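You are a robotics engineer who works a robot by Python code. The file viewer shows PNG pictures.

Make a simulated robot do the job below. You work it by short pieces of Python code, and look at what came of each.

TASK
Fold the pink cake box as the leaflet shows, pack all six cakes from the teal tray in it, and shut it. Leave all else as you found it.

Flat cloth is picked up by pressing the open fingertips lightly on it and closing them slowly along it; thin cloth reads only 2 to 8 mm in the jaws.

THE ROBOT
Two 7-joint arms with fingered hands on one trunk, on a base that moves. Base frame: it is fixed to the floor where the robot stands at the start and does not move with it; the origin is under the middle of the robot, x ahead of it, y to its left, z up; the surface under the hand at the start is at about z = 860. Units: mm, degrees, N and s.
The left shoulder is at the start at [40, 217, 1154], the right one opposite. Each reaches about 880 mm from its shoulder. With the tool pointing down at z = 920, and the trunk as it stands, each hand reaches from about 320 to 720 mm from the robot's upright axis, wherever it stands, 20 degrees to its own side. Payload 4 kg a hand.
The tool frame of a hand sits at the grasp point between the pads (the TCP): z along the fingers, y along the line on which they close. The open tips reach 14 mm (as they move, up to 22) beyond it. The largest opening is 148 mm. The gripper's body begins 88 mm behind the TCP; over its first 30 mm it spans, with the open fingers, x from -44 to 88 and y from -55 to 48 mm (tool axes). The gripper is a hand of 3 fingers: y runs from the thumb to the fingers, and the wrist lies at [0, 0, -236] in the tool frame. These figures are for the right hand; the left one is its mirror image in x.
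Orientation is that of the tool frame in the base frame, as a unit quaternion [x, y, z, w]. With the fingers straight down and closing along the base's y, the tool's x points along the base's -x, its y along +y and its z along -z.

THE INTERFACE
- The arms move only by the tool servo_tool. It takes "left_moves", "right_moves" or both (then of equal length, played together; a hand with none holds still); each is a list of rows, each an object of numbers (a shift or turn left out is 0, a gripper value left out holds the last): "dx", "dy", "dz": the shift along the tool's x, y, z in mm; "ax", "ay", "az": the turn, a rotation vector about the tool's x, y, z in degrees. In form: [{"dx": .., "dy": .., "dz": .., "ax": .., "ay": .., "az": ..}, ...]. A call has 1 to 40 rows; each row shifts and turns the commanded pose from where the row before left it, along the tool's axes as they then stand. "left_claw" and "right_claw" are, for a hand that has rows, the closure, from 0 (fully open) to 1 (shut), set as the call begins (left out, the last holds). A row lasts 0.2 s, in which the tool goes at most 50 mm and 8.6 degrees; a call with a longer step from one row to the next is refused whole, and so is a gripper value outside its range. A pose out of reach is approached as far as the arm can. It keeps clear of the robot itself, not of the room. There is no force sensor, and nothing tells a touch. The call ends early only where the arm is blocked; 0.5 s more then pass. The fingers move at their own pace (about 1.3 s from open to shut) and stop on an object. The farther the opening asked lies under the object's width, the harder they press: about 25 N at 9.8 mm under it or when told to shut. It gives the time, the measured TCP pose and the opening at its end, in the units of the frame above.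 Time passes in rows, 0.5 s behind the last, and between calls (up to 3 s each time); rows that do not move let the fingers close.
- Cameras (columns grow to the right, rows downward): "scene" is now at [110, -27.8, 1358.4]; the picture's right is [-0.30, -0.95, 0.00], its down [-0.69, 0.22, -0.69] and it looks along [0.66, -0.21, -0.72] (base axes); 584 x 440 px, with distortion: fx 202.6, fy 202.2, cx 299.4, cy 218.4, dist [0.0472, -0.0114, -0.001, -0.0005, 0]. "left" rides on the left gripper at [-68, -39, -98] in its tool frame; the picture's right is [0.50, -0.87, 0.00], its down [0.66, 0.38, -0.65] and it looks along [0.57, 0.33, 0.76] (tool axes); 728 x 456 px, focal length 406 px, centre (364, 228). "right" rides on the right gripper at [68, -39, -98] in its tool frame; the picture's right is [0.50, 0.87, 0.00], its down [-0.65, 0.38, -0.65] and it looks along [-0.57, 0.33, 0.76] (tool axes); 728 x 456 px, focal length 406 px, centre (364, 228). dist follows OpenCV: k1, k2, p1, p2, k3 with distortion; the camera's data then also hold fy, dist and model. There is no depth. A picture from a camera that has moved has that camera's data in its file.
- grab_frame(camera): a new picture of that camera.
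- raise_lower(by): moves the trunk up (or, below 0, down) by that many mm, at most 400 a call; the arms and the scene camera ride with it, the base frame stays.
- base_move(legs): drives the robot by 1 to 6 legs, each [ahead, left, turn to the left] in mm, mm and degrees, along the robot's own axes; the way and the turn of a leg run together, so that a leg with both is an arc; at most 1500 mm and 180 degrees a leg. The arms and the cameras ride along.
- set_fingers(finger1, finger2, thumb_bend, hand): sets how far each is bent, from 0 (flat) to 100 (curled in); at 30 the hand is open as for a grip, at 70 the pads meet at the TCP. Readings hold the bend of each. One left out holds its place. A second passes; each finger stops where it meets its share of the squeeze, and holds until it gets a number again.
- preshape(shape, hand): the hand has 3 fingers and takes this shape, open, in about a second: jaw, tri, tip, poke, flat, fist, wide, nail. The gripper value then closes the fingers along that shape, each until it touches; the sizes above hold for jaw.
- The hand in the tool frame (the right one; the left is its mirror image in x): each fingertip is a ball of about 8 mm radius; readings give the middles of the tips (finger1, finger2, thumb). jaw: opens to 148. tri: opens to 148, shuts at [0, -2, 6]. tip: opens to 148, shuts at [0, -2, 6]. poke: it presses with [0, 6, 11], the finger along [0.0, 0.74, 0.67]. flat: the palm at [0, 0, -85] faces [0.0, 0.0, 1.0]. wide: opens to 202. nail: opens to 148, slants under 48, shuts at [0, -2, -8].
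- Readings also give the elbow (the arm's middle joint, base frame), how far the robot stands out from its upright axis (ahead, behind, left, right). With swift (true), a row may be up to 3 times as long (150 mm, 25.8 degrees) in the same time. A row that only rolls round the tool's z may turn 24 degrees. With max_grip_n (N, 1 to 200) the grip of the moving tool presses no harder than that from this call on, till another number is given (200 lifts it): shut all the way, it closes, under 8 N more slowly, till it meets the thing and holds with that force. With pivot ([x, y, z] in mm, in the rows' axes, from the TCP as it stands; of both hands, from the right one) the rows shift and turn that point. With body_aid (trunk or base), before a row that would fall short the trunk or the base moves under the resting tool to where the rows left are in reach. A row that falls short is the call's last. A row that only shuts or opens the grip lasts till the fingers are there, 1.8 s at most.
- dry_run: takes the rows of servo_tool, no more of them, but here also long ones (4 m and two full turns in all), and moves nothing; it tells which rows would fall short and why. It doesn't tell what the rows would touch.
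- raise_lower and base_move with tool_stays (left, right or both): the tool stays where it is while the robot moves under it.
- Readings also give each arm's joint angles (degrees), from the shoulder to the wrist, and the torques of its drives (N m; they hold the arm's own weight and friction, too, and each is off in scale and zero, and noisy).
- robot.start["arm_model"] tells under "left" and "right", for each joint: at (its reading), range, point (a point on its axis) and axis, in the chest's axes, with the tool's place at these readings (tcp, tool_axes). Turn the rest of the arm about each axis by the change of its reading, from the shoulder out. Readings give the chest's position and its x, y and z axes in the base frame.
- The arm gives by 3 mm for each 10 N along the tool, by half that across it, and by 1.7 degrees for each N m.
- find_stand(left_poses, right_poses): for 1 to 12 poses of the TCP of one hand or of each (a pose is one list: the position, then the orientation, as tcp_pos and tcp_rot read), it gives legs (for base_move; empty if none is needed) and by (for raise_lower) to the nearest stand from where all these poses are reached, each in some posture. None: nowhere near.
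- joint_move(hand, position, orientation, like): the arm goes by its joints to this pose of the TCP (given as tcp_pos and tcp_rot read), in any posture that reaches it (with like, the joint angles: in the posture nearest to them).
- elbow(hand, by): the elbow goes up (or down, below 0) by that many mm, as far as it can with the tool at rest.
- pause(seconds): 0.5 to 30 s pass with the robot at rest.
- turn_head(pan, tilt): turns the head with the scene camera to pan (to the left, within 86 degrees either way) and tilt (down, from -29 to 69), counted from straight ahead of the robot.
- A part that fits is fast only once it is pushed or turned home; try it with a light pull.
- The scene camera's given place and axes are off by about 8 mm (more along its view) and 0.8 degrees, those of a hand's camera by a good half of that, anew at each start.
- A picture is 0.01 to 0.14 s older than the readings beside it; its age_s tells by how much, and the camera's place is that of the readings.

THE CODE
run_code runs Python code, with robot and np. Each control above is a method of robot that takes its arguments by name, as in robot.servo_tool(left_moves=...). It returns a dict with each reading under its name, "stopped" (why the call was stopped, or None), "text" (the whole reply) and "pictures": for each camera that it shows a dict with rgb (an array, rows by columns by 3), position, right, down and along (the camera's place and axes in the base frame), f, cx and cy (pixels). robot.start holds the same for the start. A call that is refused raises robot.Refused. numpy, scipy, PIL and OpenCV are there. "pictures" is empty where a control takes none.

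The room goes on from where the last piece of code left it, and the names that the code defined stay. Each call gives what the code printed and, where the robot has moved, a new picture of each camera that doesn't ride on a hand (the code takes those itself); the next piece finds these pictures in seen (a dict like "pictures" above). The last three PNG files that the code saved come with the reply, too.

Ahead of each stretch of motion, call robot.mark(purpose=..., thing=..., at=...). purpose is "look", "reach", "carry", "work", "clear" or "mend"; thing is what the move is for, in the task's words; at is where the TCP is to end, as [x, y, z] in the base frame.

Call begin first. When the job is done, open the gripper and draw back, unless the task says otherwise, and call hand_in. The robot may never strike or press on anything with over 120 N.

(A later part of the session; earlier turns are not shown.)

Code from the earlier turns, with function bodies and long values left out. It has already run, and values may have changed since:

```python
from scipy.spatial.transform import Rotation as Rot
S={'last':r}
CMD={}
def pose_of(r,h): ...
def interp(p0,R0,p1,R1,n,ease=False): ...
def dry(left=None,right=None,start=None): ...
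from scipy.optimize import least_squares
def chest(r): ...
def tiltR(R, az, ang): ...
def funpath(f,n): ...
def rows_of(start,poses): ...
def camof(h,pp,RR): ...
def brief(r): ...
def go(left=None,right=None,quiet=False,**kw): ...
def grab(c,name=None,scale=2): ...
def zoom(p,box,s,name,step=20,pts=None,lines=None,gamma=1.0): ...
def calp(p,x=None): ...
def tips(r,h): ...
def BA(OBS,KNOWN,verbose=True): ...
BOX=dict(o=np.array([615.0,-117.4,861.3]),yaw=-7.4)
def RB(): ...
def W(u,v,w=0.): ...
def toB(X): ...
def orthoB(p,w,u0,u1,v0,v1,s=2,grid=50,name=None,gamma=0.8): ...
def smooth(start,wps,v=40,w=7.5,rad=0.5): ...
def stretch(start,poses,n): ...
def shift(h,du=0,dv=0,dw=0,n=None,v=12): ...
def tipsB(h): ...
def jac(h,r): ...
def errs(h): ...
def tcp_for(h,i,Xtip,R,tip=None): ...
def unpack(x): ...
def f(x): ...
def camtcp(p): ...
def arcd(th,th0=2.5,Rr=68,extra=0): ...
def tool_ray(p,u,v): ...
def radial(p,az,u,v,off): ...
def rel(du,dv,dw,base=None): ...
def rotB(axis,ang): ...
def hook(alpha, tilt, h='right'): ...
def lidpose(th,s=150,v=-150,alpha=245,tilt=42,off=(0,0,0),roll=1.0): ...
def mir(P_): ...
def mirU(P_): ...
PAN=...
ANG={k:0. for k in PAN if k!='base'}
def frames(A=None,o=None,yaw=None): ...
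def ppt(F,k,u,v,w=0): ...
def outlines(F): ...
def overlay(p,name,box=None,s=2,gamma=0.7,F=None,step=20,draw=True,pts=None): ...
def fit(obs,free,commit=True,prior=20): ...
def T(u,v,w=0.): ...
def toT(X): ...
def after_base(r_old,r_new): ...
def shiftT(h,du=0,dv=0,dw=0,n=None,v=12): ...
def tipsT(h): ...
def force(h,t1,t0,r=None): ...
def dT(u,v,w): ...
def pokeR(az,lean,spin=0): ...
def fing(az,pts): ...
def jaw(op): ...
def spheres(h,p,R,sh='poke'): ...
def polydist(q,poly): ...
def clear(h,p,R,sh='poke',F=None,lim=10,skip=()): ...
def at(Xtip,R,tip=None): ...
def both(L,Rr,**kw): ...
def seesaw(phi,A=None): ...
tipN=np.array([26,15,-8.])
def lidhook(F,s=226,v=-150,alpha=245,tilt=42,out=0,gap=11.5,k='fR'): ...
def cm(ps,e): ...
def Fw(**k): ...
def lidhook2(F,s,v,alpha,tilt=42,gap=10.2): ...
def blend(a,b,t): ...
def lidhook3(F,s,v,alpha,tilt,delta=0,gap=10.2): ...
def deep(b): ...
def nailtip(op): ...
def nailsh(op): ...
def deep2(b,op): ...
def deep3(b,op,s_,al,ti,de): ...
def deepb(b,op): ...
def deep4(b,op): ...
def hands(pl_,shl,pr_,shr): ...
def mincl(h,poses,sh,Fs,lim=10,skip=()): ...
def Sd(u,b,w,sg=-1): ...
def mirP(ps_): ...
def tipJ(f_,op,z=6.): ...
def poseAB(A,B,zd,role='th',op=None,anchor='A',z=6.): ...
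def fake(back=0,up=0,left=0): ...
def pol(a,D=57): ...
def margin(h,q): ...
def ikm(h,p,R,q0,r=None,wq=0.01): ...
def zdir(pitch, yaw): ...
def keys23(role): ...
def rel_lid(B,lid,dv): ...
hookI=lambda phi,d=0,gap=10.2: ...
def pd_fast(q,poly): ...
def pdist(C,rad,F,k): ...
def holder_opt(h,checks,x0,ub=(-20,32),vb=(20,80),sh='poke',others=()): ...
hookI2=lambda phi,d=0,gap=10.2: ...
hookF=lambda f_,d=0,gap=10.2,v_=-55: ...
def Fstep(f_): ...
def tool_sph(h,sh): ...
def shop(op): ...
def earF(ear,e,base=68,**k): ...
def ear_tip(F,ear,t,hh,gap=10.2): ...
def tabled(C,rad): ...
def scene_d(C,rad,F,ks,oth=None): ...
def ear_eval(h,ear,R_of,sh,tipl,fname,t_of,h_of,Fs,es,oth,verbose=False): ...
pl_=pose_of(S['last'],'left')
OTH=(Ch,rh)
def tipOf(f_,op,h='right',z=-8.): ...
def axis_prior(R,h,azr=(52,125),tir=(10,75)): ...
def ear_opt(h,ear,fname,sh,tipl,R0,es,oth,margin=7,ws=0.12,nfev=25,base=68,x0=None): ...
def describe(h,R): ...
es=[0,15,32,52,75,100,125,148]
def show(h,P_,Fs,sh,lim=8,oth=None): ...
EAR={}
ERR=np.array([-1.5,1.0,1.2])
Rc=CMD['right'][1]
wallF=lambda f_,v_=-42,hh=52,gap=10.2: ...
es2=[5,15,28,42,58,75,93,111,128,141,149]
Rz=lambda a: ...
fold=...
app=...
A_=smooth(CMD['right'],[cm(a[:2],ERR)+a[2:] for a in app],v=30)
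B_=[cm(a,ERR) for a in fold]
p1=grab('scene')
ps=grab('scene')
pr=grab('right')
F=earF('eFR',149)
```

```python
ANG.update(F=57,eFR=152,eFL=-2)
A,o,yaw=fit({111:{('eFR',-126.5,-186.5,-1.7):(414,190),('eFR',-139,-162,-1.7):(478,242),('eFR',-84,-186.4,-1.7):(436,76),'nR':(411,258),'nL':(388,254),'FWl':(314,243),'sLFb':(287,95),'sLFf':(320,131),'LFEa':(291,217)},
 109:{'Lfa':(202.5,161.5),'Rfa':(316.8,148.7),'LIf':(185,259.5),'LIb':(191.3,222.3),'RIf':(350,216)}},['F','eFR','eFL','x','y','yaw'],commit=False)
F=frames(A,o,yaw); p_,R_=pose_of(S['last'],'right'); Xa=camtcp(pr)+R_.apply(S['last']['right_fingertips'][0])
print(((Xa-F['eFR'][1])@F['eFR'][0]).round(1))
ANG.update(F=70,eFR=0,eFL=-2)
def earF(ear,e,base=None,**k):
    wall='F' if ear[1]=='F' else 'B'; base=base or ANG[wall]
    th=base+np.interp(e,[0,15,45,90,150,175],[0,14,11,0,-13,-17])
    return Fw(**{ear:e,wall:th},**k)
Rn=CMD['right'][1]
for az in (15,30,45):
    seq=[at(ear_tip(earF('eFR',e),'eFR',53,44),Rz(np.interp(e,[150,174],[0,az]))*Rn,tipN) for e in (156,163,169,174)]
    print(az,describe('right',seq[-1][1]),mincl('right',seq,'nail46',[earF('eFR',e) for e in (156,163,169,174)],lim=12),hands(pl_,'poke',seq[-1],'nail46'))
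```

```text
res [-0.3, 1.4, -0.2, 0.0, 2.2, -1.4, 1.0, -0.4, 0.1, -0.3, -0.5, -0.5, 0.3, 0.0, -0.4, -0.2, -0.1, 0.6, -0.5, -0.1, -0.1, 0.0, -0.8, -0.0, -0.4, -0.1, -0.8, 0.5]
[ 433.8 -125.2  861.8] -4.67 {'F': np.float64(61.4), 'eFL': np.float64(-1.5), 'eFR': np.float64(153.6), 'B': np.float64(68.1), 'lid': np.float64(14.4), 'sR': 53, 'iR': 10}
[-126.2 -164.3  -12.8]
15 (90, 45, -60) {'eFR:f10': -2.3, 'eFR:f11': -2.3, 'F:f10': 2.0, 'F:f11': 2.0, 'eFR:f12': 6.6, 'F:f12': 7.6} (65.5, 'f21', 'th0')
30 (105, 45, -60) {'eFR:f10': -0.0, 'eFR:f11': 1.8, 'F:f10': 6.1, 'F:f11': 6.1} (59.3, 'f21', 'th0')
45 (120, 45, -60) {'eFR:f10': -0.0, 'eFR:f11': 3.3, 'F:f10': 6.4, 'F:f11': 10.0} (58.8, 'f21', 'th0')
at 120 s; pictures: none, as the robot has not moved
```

```python
BOX['o']=o; BOX['yaw']=yaw
ALL=[k for k in PAN if k[0]!='s']
def transit(h,init,start,sh,F,oth=None,margin=9,ks=None,nfev=12,ramp=True,extra=None):
    """init: poses from after start to the goal; inner poses are moved to keep clear"""
    nm,C0,rad=tool_sph(h,sh); n=len(init); ks=ks or ALL; allp=[start]+list(init)
    def pose(i,x): return (allp[i][0]+x[:3],Rot.from_rotvec(np.radians(x[3:]))*allp[i][1])
    def dist(ps_):
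        C=ps_[0]+ps_[1].apply(C0); cen=C.mean(0); D={}
        for k in ks:
            if np.linalg.norm(ppt(F,k,*np.mean(PAN[k][3],0))-cen)<330: D[k]=pdist(C,rad,F,k)
            else: D[k]=np.full(len(C),99.)
        D['table']=tabled(C,rad)
        if oth is not None: D['hand']=(np.linalg.norm(C[:,None]-oth[0][None],axis=2)-oth[1][None]).min(1)-rad-6
        return D
    def key(i,x):
        m=margin*(min(1,min(i,n-i)/2.5) if ramp else 1)
        return np.array([np.sqrt((np.maximum(m-d,0)**2).sum()*0.5+1e-9) for d in dist(pose(i,x)).values()])
    N=n-1; Wt=np.array([.12,.12,.12,.25,.25,.25]); D2=np.diff(np.eye(N+2),2,axis=0)[:,1:-1]; Sm=np.vstack([np.kron(D2,np.diag(Wt*2)),np.kron(np.eye(N),np.diag(Wt*0.25))])
    def f(X): return np.r_[np.concatenate([key(i+1,X[i*6:i*6+6]) for i in range(N)]),Sm@X]
    def jacf(X):
        m=len(key(1,X[:6])); J=np.zeros((N*m,N*6))
        for i in range(N):
            k0=key(i+1,X[i*6:i*6+6])
            if k0.max()<1e-3: continue
            for j in range(6):
                x=X[i*6:i*6+6].copy(); x[j]+=0.2; J[i*m:(i+1)*m,i*6+j]=(key(i+1,x)-k0)/0.2
        return np.vstack([J,Sm])
    s_=least_squares(f,np.zeros(N*6),jac=jacf,max_nfev=nfev,x_scale=5)
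    out=[pose(i+1,s_.x[i*6:i*6+6]) for i in range(N)]+[init[-1]]
    cl={}
    seqp=[start]+out
    for i in range(1,len(seqp)):
        for ps_ in interp(*seqp[i-1],*seqp[i],3):
            for k,d in dist(ps_).items():
                if d.min()<cl.get(k,(7,))[0]: cl[k]=(round(float(d.min()),1),str(nm[d.argmin()]),i)
    rr=rows_of(start,out); print('rows',len(out),'max',round(max(np.linalg.norm([a['dx'],a['dy'],a['dz']]) for a in rr)),round(max(np.linalg.norm([a['ax'],a['ay'],a['az']]) for a in rr),1),cl)
    return out
def uncm(ps_,e): return (ps_[0]+e,ps_[1])
earP=lambda ear,e,R,t=53,hh=45,gap=10.2,tip=tipN: at(ear_tip(earF(ear,e),ear,t,hh,gap),R,tip)
deepE=[earP('eFR',e,Rz(a)*Rn,hh=45) for e,a in ((155,6),(161,13),(167,20),(171,25),(172,26))]
retE=[earP('eFR',e,Rz(a)*Rn,hh=47) for e,a in ((165,25),(148,22),(126,18),(103,15),(82,13))]
c,PB,XB,FsB=ear_opt('right','eBR','f1',nailsh(46),tipN,hook(268,50)*Rz(-50),[0,15,32,52,75,100,125,148,162,172],OTH)
print(round(c,1),[describe('right',p_[1]) for p_ in PB],XB[:,:2].round().tolist()); show('right',PB,FsB,'nail46',lim=6)
```

```text
138.1 [(86, 49, -6), (87, 50, -5), (85, 49, -4), (80, 50, -2), (72, 47, 5), (74, 37, 4), (76, 28, 4), (77, 19, 2), (126, 12, -65), (119, 9, -62)] [[51.0, 47.0], [51.0, 47.0], [51.0, 47.0], [50.0, 48.0], [50.0, 48.0], [49.0, 50.0], [48.0, 52.0], [49.0, 53.0], [49.0, 53.0], [55.0, 49.0]]
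    (86, 49, -6) {'eBR:f10': -0.0}
    (87, 50, -5) {'eBR:f10': -0.0}
    (85, 49, -4) {'eBR:f10': -0.0}
    (80, 50, -2) {'eBR:f10': -0.0}
    (72, 47, 5) {'eBR:f10': -0.0}
    (74, 37, 4) {'eBR:f10': -0.0}
    (76, 28, 4) {'eBR:f10': 0.0}
    (77, 19, 2) {'eBR:f10': 0.0, 'eBR:f11': 1.1}
    (126, 12, -65) {'eBR:f10': -0.2, 'eBR:f11': -0.2, 'lid:cam': -4.4}
    (119, 9, -62) {'B:f10': 4.9, 'B:f11': 4.9, 'eBR:f10': -1.0, 'eBR:f11': -1.0, 'lid:cam': -5.0}
at 120 s; pictures: none, as the robot has not moved
```

```python
esB=[0,15,32,52,75,100,125,145,160,171]; RES={}
Rs=hook(268,46)*Rz(-50)
for al,ti,de in ((235,60,-30),(225,55,0),(245,65,-50),(225,45,-60),(215,50,40),(250,70,0)):
    Re=hook(al,ti)*Rz(de); rv=np.degrees((Re*Rs.inv()).as_rotvec())
    x0=np.array([[55,44,*(rv*np.clip((e-40)/110,0,1))] for e in esB]).ravel()
    c,P_,X,Fs=ear_opt('right','eBR','f1',nailsh(46),tipN,Rs,esB,OTH,x0=x0,nfev=20)
    RES[(al,ti,de)]=(c,P_,X,Fs); print(al,ti,de,round(c,1),[describe('right',P_[i][1]) for i in (0,3,5,7,9)],X[[0,3,5,7,9],:2].round().tolist())
```

```text
235 60 -30 2.0 [(83, 41, -4), (80, 42, -10), (71, 45, -14), (62, 45, -17), (54, 42, -16)] [[54.0, 45.0], [55.0, 44.0], [56.0, 44.0], [56.0, 43.0], [57.0, 43.0]]
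225 55 0 1.5 [(72, 38, 4), (66, 41, 4), (60, 40, 7), (54, 38, 9), (51, 32, 6)] [[52.0, 42.0], [53.0, 42.0], [55.0, 41.0], [57.0, 40.0], [59.0, 40.0]]
245 65 -50 1.6 [(88, 36, -7), (80, 40, -6), (71, 36, -1), (67, 30, -3), (53, 24, 4)] [[55.0, 39.0], [56.0, 39.0], [57.0, 38.0], [57.0, 38.0], [58.0, 38.0]]
225 45 -60 1.2 [(80, 34, -3), (73, 39, -4), (61, 38, 3), (54, 35, 7), (52, 31, 4)] [[56.0, 42.0], [57.0, 42.0], [58.0, 41.0], [58.0, 41.0], [59.0, 41.0]]
215 50 40 188.9 [(87, 46, -8), (82, 42, -21), (62, 56, -60), (50, 62, -83), (67, 56, -109)] [[55.0, 45.0], [53.0, 48.0], [59.0, 44.0], [66.0, 37.0], [64.0, 43.0]]
250 70 0 2.5 [(72, 39, 3), (73, 39, -9), (70, 43, -20), (65, 45, -27), (59, 44, -30)] [[52.0, 45.0], [53.0, 45.0], [54.0, 44.0], [55.0, 44.0], [55.0, 43.0]]
at 120 s; pictures: none, as the robot has not moved
```

```python
c,PB,XB,FsB=RES[(235,60,-30)]
def ear_dense(h,ear,P_,X,es,tipl,es_new):
    from scipy.spatial.transform import Slerp
    sl=Slerp(es,Rot.concatenate([p_[1] for p_ in P_])); out=[]
    for e in es_new:
        ee=min(max(e,es[0]),es[-1]); out.append(at(ear_tip(earF(ear,e),ear,np.interp(ee,es,X[:,0]),np.interp(ee,es,X[:,1])),sl(ee),tipl))
    return out
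ANG['eFR']=85
esd=[5,15,29,45,63,82,102,122,140,155,166,172]
foldB=ear_dense('right','eBR',PB,XB,esB,tipN,esd)
print(mincl('right',foldB,'nail46',[earF('eBR',e) for e in esd],lim=8), min(hands(pl_,'poke',a,'nail46') for a in foldB))
Fr=frames(); goal=at(ear_tip(Fr,'eBR',54,46,16),PB[0][1],tipN); print(clear('right',*goal,'nail46',lim=10),toB(goal[0]+goal[1].apply(tipN)).round())
st=retE[-1]; print(toB(st[0]+st[1].apply(tipN)).round(),describe('right',st[1]))
zg=goal[1].apply([0,0,1])
init=smooth(st,[(st[0]+RB().apply([5,-22,30]),st[1]),(goal[0]+RB().apply([0,-45,45]),goal[1]),goal+(22,)],v=36,w=7)
TR=transit('right',init,st,'nail46',Fr,OTH)
for ps_ in TR: print(toB(ps_[0]+ps_[1].apply(tipN)).round(),describe('right',ps_[1]))
```

```text
{'eBR:f10': -0.0, 'fR:th1': 7.0, 'fR:th2': 7.0, 'iR:f12': 4.7, 'iR:f11': 4.7, 'eFR:f20': -3.2, 'eFR:f21': -7.9, 'fR:cam': 7.0, 'eBR:f11': 0.6, 'B:f10': 6.4, 'B:f11': 6.4} (65.5, 'f21', 'f21')
{'eBR:th0': 4.0, 'eBR:f10': 5.8, 'fR:th0': 3.6, 'fR:th1': 3.6, 'fR:th2': 6.9} [ 108. -168.   36.]
[ -42. -131.   60.] (88, 45, -60)
rows 13 max 23 6.8 {'eFR': (5.7, 'f10', 1), 'eBR': (1.9, 'f10', 12), 'fR': (3.6, 'th0', 13), 'iR': (6.3, 'f21', 12)}
[ -40. -141.   74.] (88, 45, -60)
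[ -29. -156.   89.] (88, 45, -57)
[ -10. -165.   88.] (87, 44, -50)
[   8. -173.   86.] (87, 43, -43)
[  27. -181.   85.] (86, 43, -36)
[  46. -188.   84.] (86, 42, -29)
[  64. -196.   83.] (85, 42, -21)
[  82. -203.   82.] (84, 41, -14)
[ 100. -209.   81.] (83, 41, -7)
[ 108. -204.   73.] (83, 41, -3)
[ 108. -190.   58.] (83, 41, -3)
[ 108. -175.   43.] (83, 41, -4)
[ 108. -168.   36.] (83, 41, -4)
at 120 s; pictures: none, as the robot has not moved
```

```python
esB=[-7,3,15,32,52,75,100,125,145,160,171]; RES={}
for al,ti,de in ((235,60,-30),(225,55,0),(250,60,0),(240,50,-20)):
    Re=hook(al,ti)*Rz(de); rv=np.degrees((Re*Rs.inv()).as_rotvec())
    x0=np.array([[55,44,*(rv*np.clip((e-25)/70,0,1))] for e in esB]).ravel()
    c,P_,X,Fs=ear_opt('right','eBR','f1',nailsh(46),tipN,Rs,esB,OTH,x0=x0,nfev=25,margin=8)
    RES[(al,ti,de)]=(c,P_,X,Fs); print(al,ti,de,round(c,1),[describe('right',P_[i][1]) for i in (0,4,6,8,10)],X[[0,4,6,8,10],:2].round().tolist())
c,PB,XB,FsB=min(RES.values(),key=lambda a:a[0])
foldB=ear_dense('right','eBR',PB,XB,esB,tipN,esd)
print(mincl('right',foldB,'nail46',[earF('eBR',e) for e in esd],lim=8), min(hands(pl_,'poke',a,'nail46') for a in foldB))
```

```text
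235 60 -30 3.3 [(78, 39, 6), (77, 37, -17), (67, 38, -21), (60, 38, -20), (54, 37, -17)] [[53.0, 47.0], [54.0, 49.0], [55.0, 48.0], [56.0, 47.0], [56.0, 47.0]]
225 55 0 3.5 [(74, 41, 9), (75, 39, -15), (67, 40, -23), (60, 41, -23), (53, 41, -22)] [[53.0, 48.0], [54.0, 51.0], [54.0, 50.0], [55.0, 50.0], [55.0, 50.0]]
250 60 0 3.6 [(79, 39, 5), (79, 37, -20), (69, 39, -27), (63, 39, -29), (56, 40, -25)] [[54.0, 46.0], [54.0, 47.0], [55.0, 46.0], [56.0, 45.0], [56.0, 45.0]]
240 50 -20 4.2 [(82, 39, 2), (91, 46, -17), (75, 47, -14), (65, 39, -16), (56, 33, -16)] [[53.0, 45.0], [54.0, 48.0], [55.0, 47.0], [56.0, 46.0], [57.0, 46.0]]
{'eBR:f10': -0.0, 'fR:th1': 8.0, 'fR:th2': 8.0, 'iR:f11': 6.9, 'iR:f12': 6.9, 'eFR:f20': 0.0, 'eFR:f21': 0.0, 'fR:cam': 4.9, 'eBR:f11': 1.7, 'B:f10': 7.4, 'B:f11': 7.4} (65.7, 'f21', 'f21')
at 120 s; pictures: none, as the robot has not moved
```

```python
es3=[-7]+esd
x0=np.array([[np.interp(e,esB,XB[:,j]) for j in range(5)] for e in es3]).ravel()
c,PB,XB,FsB=ear_opt('right','eBR','f1',nailsh(46),tipN,Rs,es3,OTH,x0=x0,nfev=25,margin=8,ws=0.16)
print(round(c,1),[describe('right',p_[1]) for p_ in PB],XB[:,:2].round().tolist())
ed=list(range(0,173,6)); print(mincl('right',ear_dense('right','eBR',PB,XB,es3,tipN,ed),'nail46',[earF('eBR',e) for e in ed],lim=8))
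foldB=PB[1:]; goal=PB[0]
init=smooth(st,[(st[0]+RB().apply([5,-22,30]),st[1]),(goal[0]+RB().apply([0,-42,42]),goal[1]),goal+(22,)],v=36,w=7.8)
TR=transit('right',init,st,'nail46',Fr,OTH)
dry(right=[cm(a,ERR) for a in deepE+retE+TR+foldB][:40])
```

```text
5.2 [(72, 43, 10), (73, 43, 6), (74, 43, 1), (78, 42, -6), (82, 42, -13), (85, 44, -21), (75, 44, -21), (69, 43, -19), (66, 41, -18), (63, 39, -17), (60, 37, -16), (56, 35, -15), (52, 33, -13)] [[52.0, 48.0], [52.0, 49.0], [52.0, 50.0], [52.0, 51.0], [51.0, 52.0], [52.0, 52.0], [53.0, 51.0], [54.0, 51.0], [55.0, 50.0], [56.0, 50.0], [56.0, 50.0], [57.0, 49.0], [57.0, 49.0]]
{'eBR:f10': -0.0, 'iR:f12': 7.0, 'iR:f11': 7.0, 'eFR:f20': 1.7, 'eFR:f21': 1.7, 'fR:cam': 5.4, 'eBR:f11': 3.0}
rows 13 max 22 7.3 {'eFR': (5.6, 'f10', 1), 'iR': (6.1, 'f21', 11), 'eBR': (2.0, 'f10', 12)}
every row is in reach
right fingertips at the last pose, as now bent (base frame): [[522.0, -191.0, 911.0], [493.0, -150.0, 918.0], [540.0, -151.0, 938.0]]
at 120 s; pictures: scene
```

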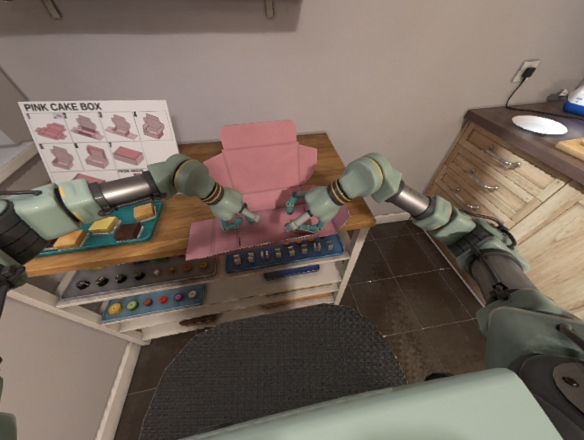

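```python
robot.mark(purpose='work',thing='front right ear of the pink cake box (fold it in)',at=cm(deepE[-1],ERR)[0].round().tolist())
r=go(right=[cm(a,ERR) for a in deepE],quiet=True); p1=grab('right')
robot.mark(purpose='reach',thing='back right ear of the pink cake box',at=cm(TR[-1],ERR)[0].round().tolist())
r=go(right=[cm(a,ERR) for a in retE+TR])
ps=grab('scene'); pl=grab('left'); pr=grab('right')
overlay(p1,'a.png',s=2,F=earF('eFR',172)); overlay(ps,'b.png',(170,110,400,280),7); overlay(pr,'c.png',s=2)
```

```text
pic right 112
left [466.7 -56.4 878.7] err [ 4.5 -4.1 17. ] [-1.1 -1.1 -0.2] w 0.0 bend [78.0, 78.0, 90.0] q [85, 33, -94, 94, -107, 66, 32]
right [ 508.5 -276.   900.3] err [-0.9 -0.2  0.4] [ 0.1  0.2 -0.5] w 42.3 bend [62.0, 62.0, 51.0] q [66, 37, -59, 73, -104, 81, -83]
pic scene 113
pic left 114
pic right 115
at 125 s; pictures: scene, a.png, b.png, c.png
```

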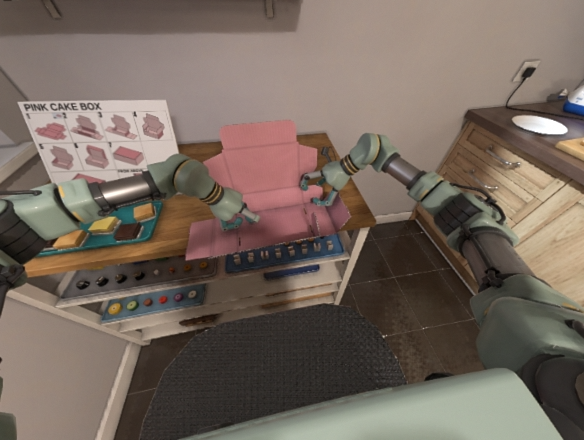

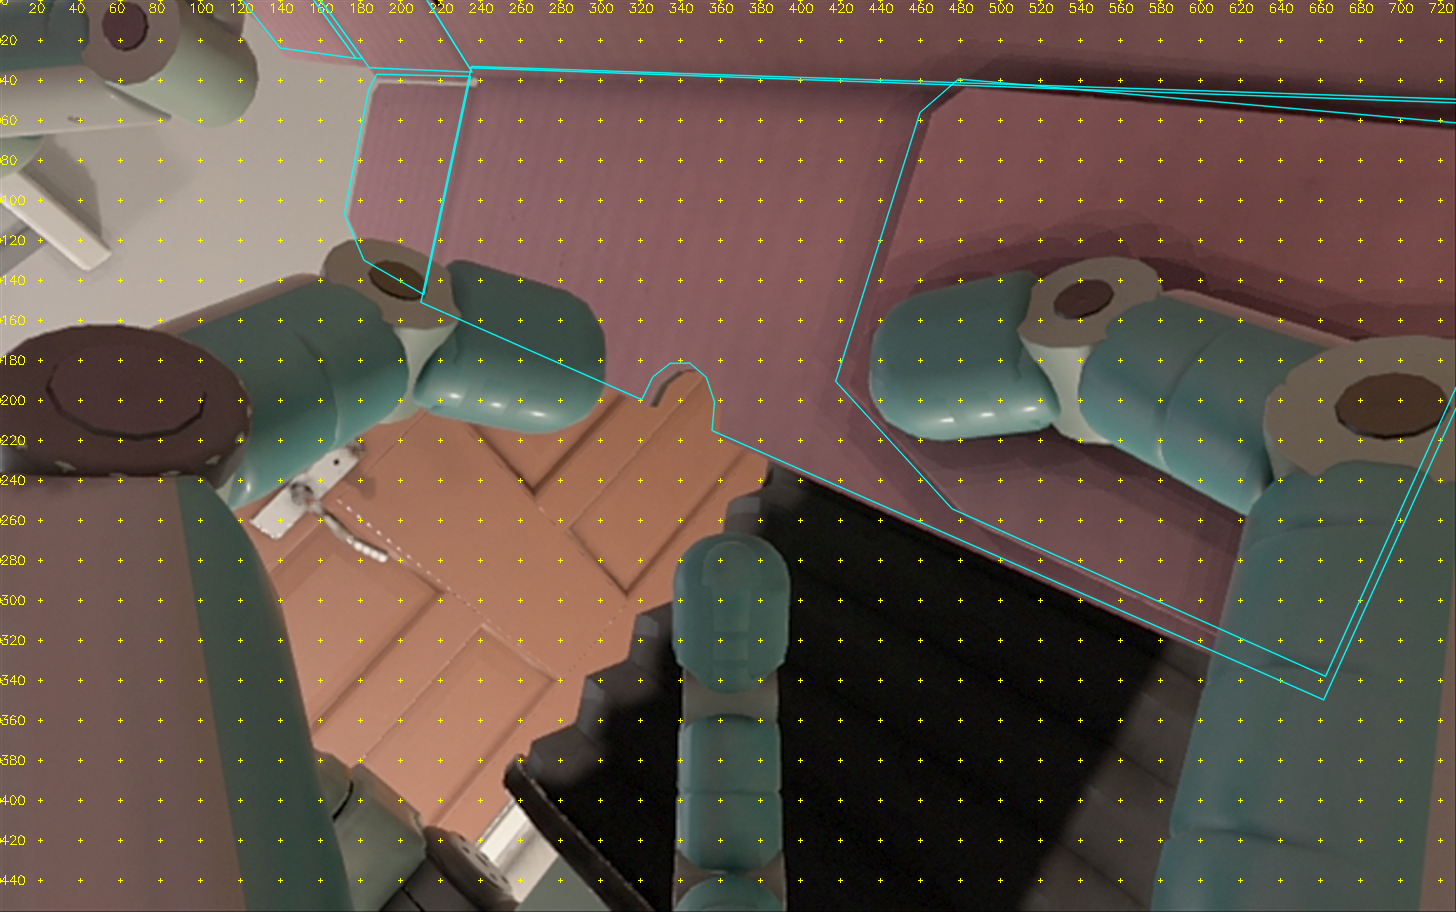

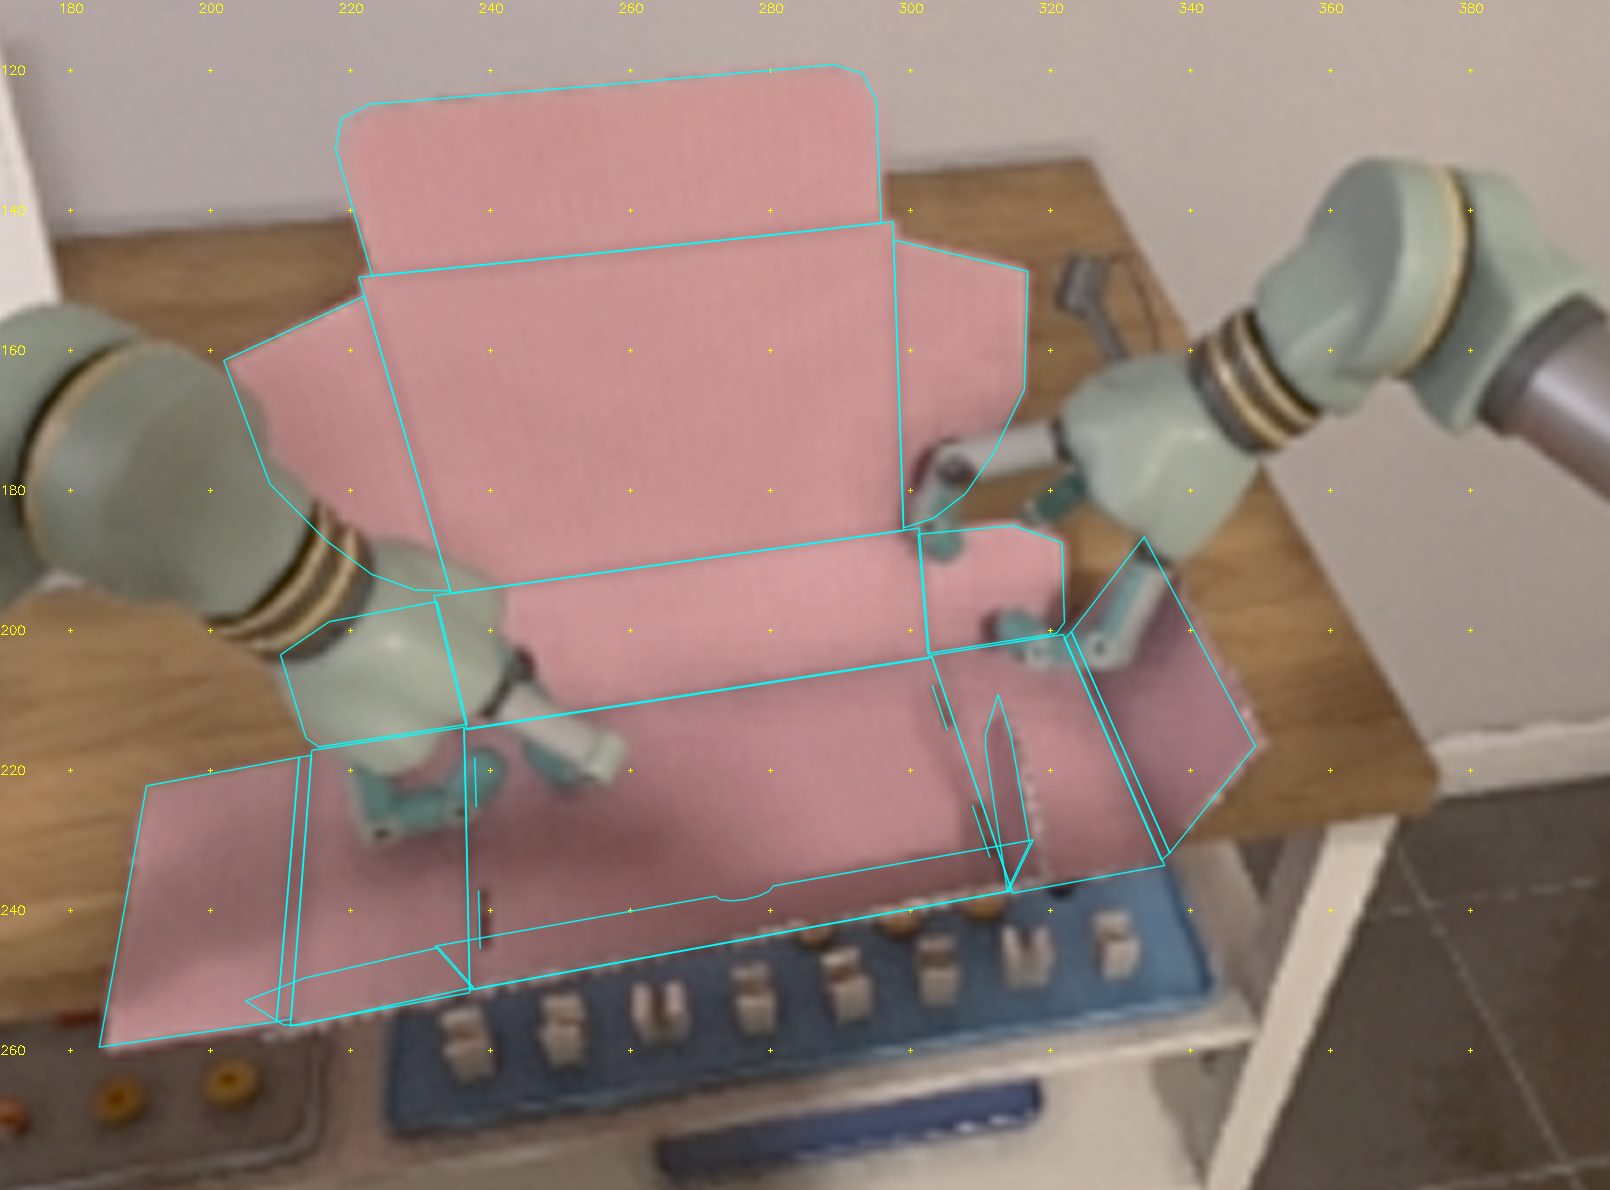

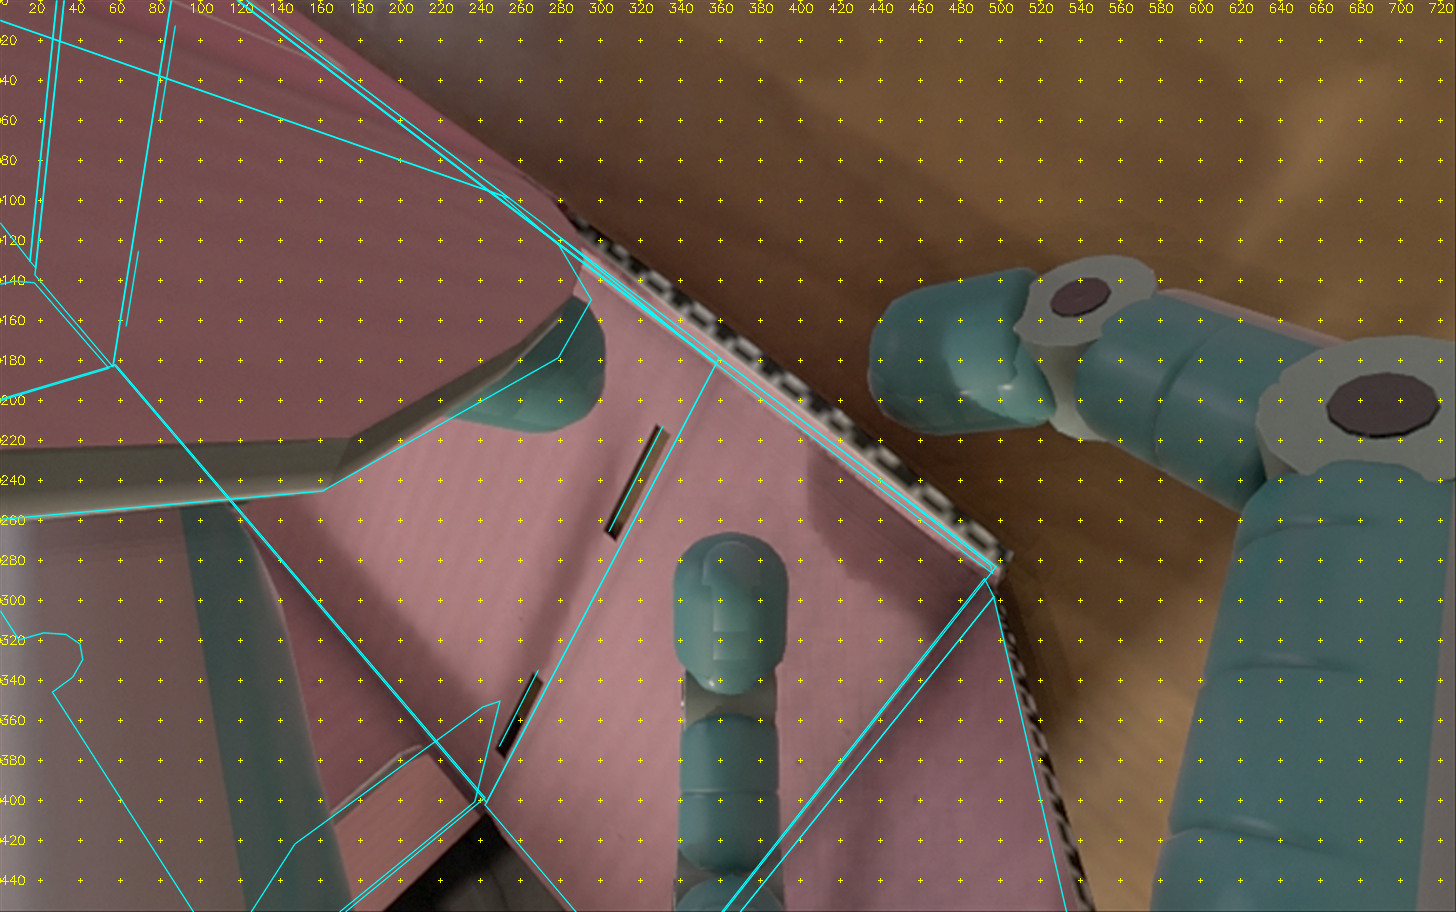

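```python
zoom(ps,(290,195,360,250),22,'a.png',step=5,gamma=0.7)
zoom(pl,(0,280,728,456),2.6,'b.png',step=20,gamma=0.6)
sv=(dict(ANG),BOX['o'].copy(),BOX['yaw'])
# earlier state at B~114
ANG.update(F=0.3,eFR=0,eFL=0,sR=0,iR=0,B=114,lid=7,fR=6); BOX['o']=np.array([422.35,-119.,861.8]); BOX['yaw']=-9.92
fit({81:{'LBEa':(522,168),'LBEb':(591,213),'LOb':(450,47),('base',56,111.4):(539,149),('B',144.5,114.7):(660,234)},
 82:{('fR',265,-166,-0.8):(386,225),('fR',210,-166,-0.8):(489,321),'sRBf':(474,324),'nL':(243,196),'nR':(238,216),'FWr':(204,340)},
 80:{'Lfa':(197.5,196.8),('tuck',354,86,-0.8):(221,180.5),('tuck',354,-86,-0.8):(303,174.5),'RIf':(358,237.3),'LIf':(181,256.2)}},['B','lid','fR','x','y','yaw'],commit=False)
ANG.update(sv[0]); BOX['o']=sv[1]; BOX['yaw']=sv[2]
```

```text
res [0.4, -0.1, -0.1, -0.4, -0.1, 0.8, -0.6, 0.1, -0.5, 0.3, 0.3, 1.9, 0.1, 0.5, 0.1, 0.2, 0.3, -0.7, 0.1, -0.8, -0.1, -1.0, -0.2, -0.2, -1.7, -0.2, -0.9, 0.1, -0.6, 0.4, -0.4, -0.5]
[ 422.4 -118.1  861.8] -10.34 {'F': 0.3, 'B': np.float64(115.5), 'lid': np.float64(5.7), 'fR': np.float64(5.5)}
at 125 s; pictures: a.png, b.png
```

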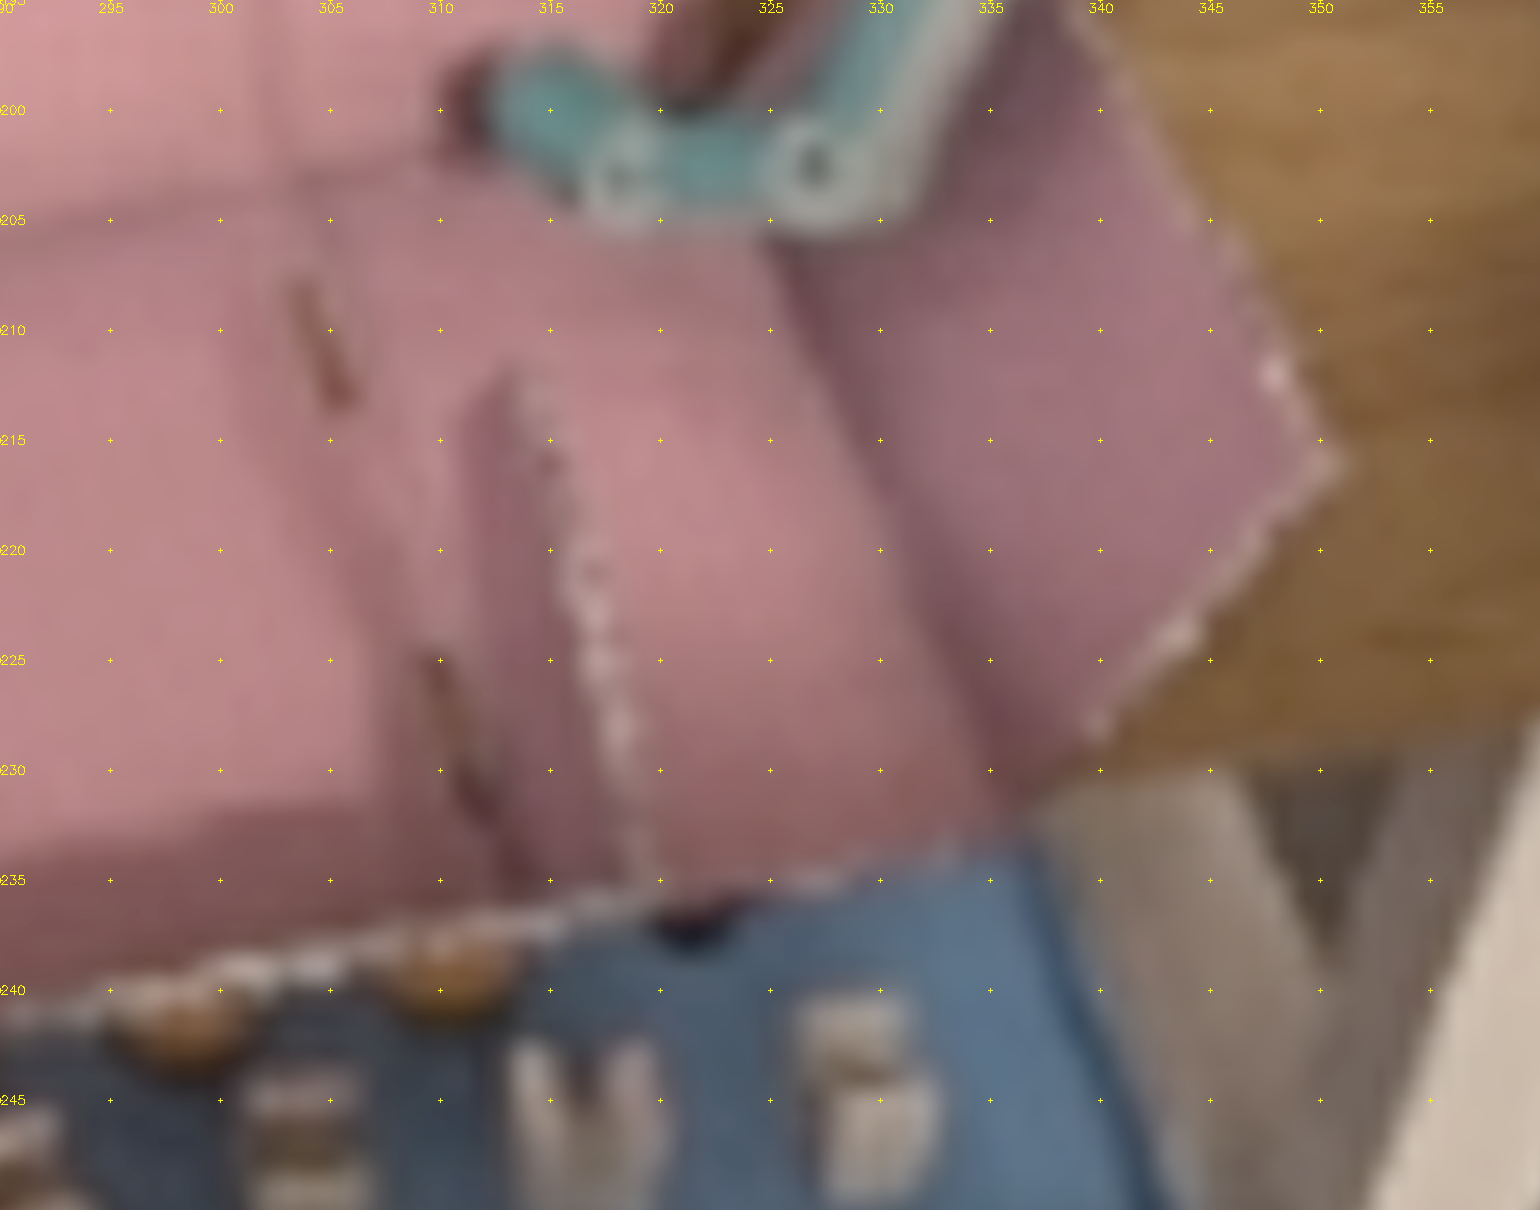

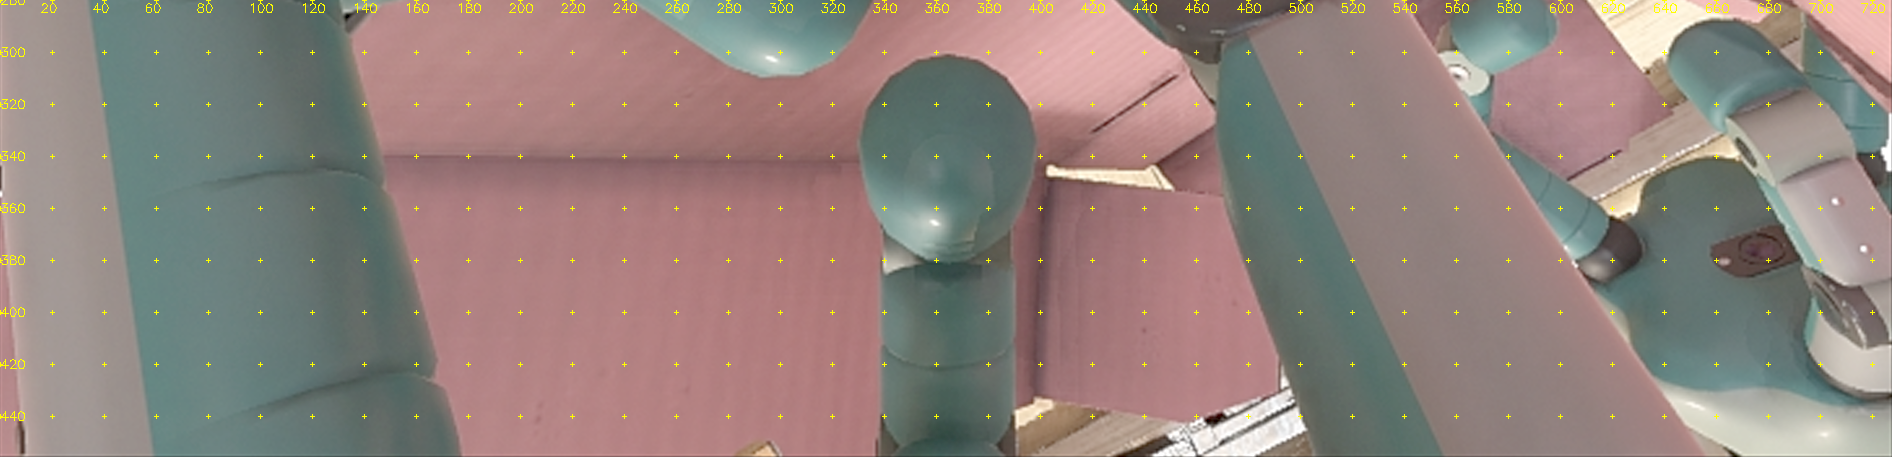

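```python
ANG.update(F=55,eFR=85)
fit({115:{('eFR',-78.7,-182,-0.8):(204,375),'sRBb':(331,214),'sRBf':(304,268),'sRFf':(250,377),'Rfb':(165,247)},
 114:{'FWr':(398,435),('eFR',-139,-162):(466,442),'sRFf':(421,331),'sRFb':(453,309)},
 113:{('eFR',-126.5,-186.5,-0.8):(313.8,211.7),'FWr':(319,235.8),'RIf':(350.7,216),'Lfa':(202.5,161.5),'Rfa':(316.8,148.7),'LIf':(185,259.5),'LIb':(191.3,222.3)}},['F','eFR','B','x','y','yaw','sR'],commit=True)
F=frames(); overlay(pl,'b.png',s=2)
print((camtcp(pr)-CMD['right'][0]).round(1))
```

```text
res [4.0, -0.6, 0.8, -0.1, 0.9, -0.5, 0.7, -0.8, 0.1, 0.0, -1.4, 0.1, -4.9, 0.8, -1.3, -0.5, -1.2, -0.4, -0.1, -0.3, 0.7, 0.1, -0.1, 0.4, -0.4, 0.3, 0.1, -0.1, -0.2, 0.6, -0.2, 0.4]
[ 433.2 -126.6  861.8] -4.25 {'F': np.float64(55.0), 'eFL': -2, 'eFR': np.float64(88.9), 'B': np.float64(68.3), 'lid': np.float64(14.4), 'sR': np.float64(50.2), 'iR': 10}
[-1.   0.5  2.3]
at 125 s; pictures: b.png
```

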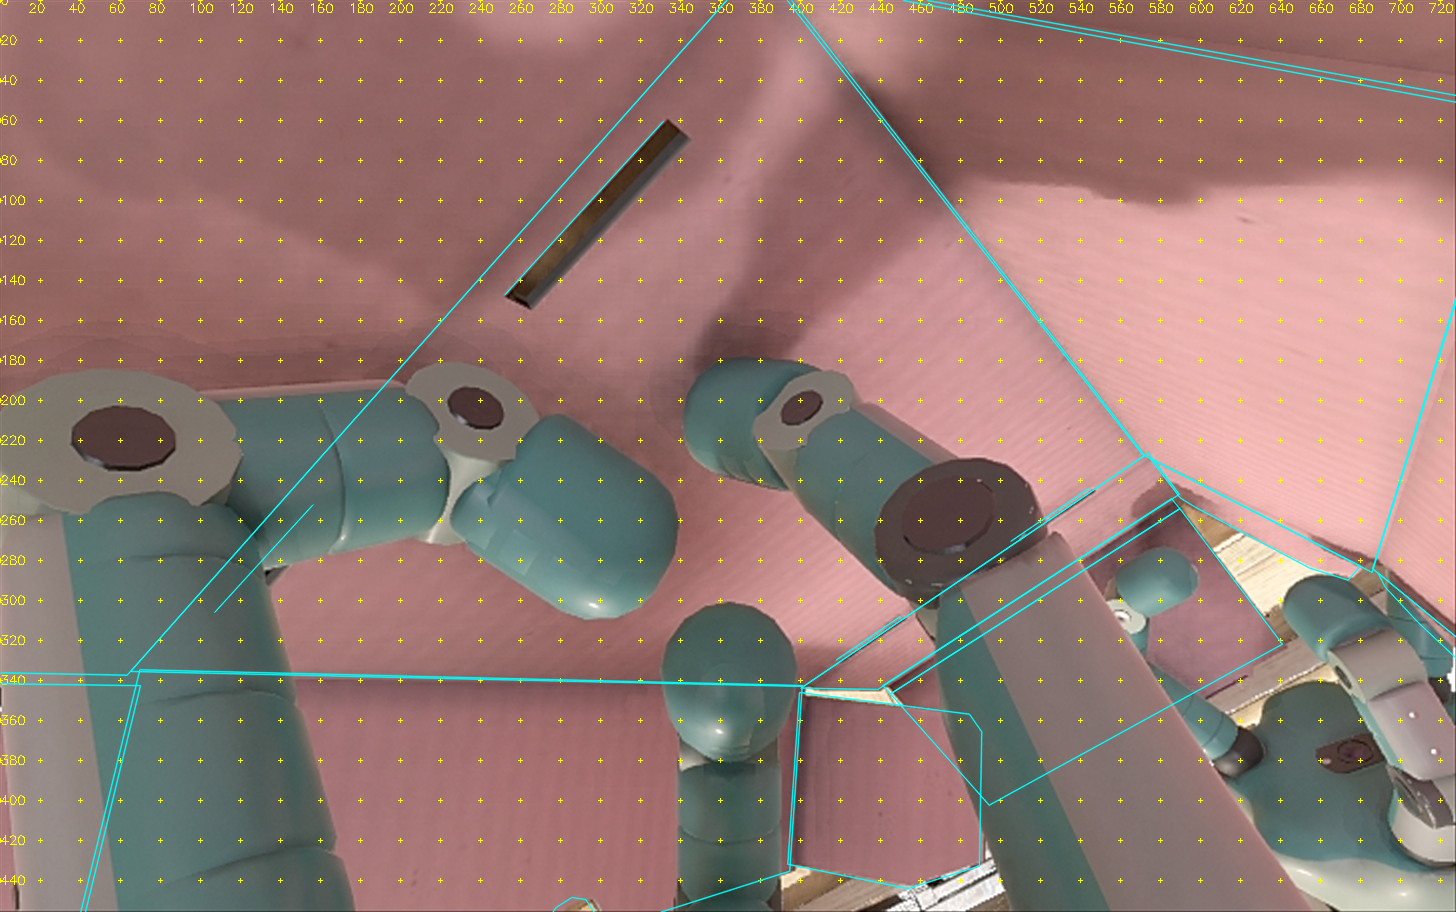

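```python
foldB=ear_dense('right','eBR',PB,XB,es3,tipN,esd)
robot.mark(purpose='work',thing='back right ear of the pink cake box (fold it in)',at=cm(foldB[-1],ERR)[0].round().tolist())
r=go(right=[cm(a,ERR) for a in foldB[:4]])
ps=grab('scene'); pl=grab('left'); pr=grab('right'); F=earF('eBR',45)
overlay(ps,'a.png',(170,110,400,280),7,F=F); overlay(pl,'b.png',s=2,F=F); overlay(pr,'c.png',s=2,F=F)
```

```text
left [466.5 -56.2 878.9] err [ 4.3 -3.9 17.2] [-1.1 -1.1 -0.2] w 0.0 bend [78.0, 78.0, 91.0] q [85, 33, -94, 94, -107, 66, 32]
right [ 462.2 -263.6  925.3] err [-0.8 -0.   1. ] [ 0.   0.1 -0.5] w 42.7 bend [62.0, 62.0, 51.0] q [68, 40, -60, 81, -104, 89, -64]
pic scene 116
pic left 117
pic right 118
at 127 s; pictures: scene, a.png, b.png, c.png
```

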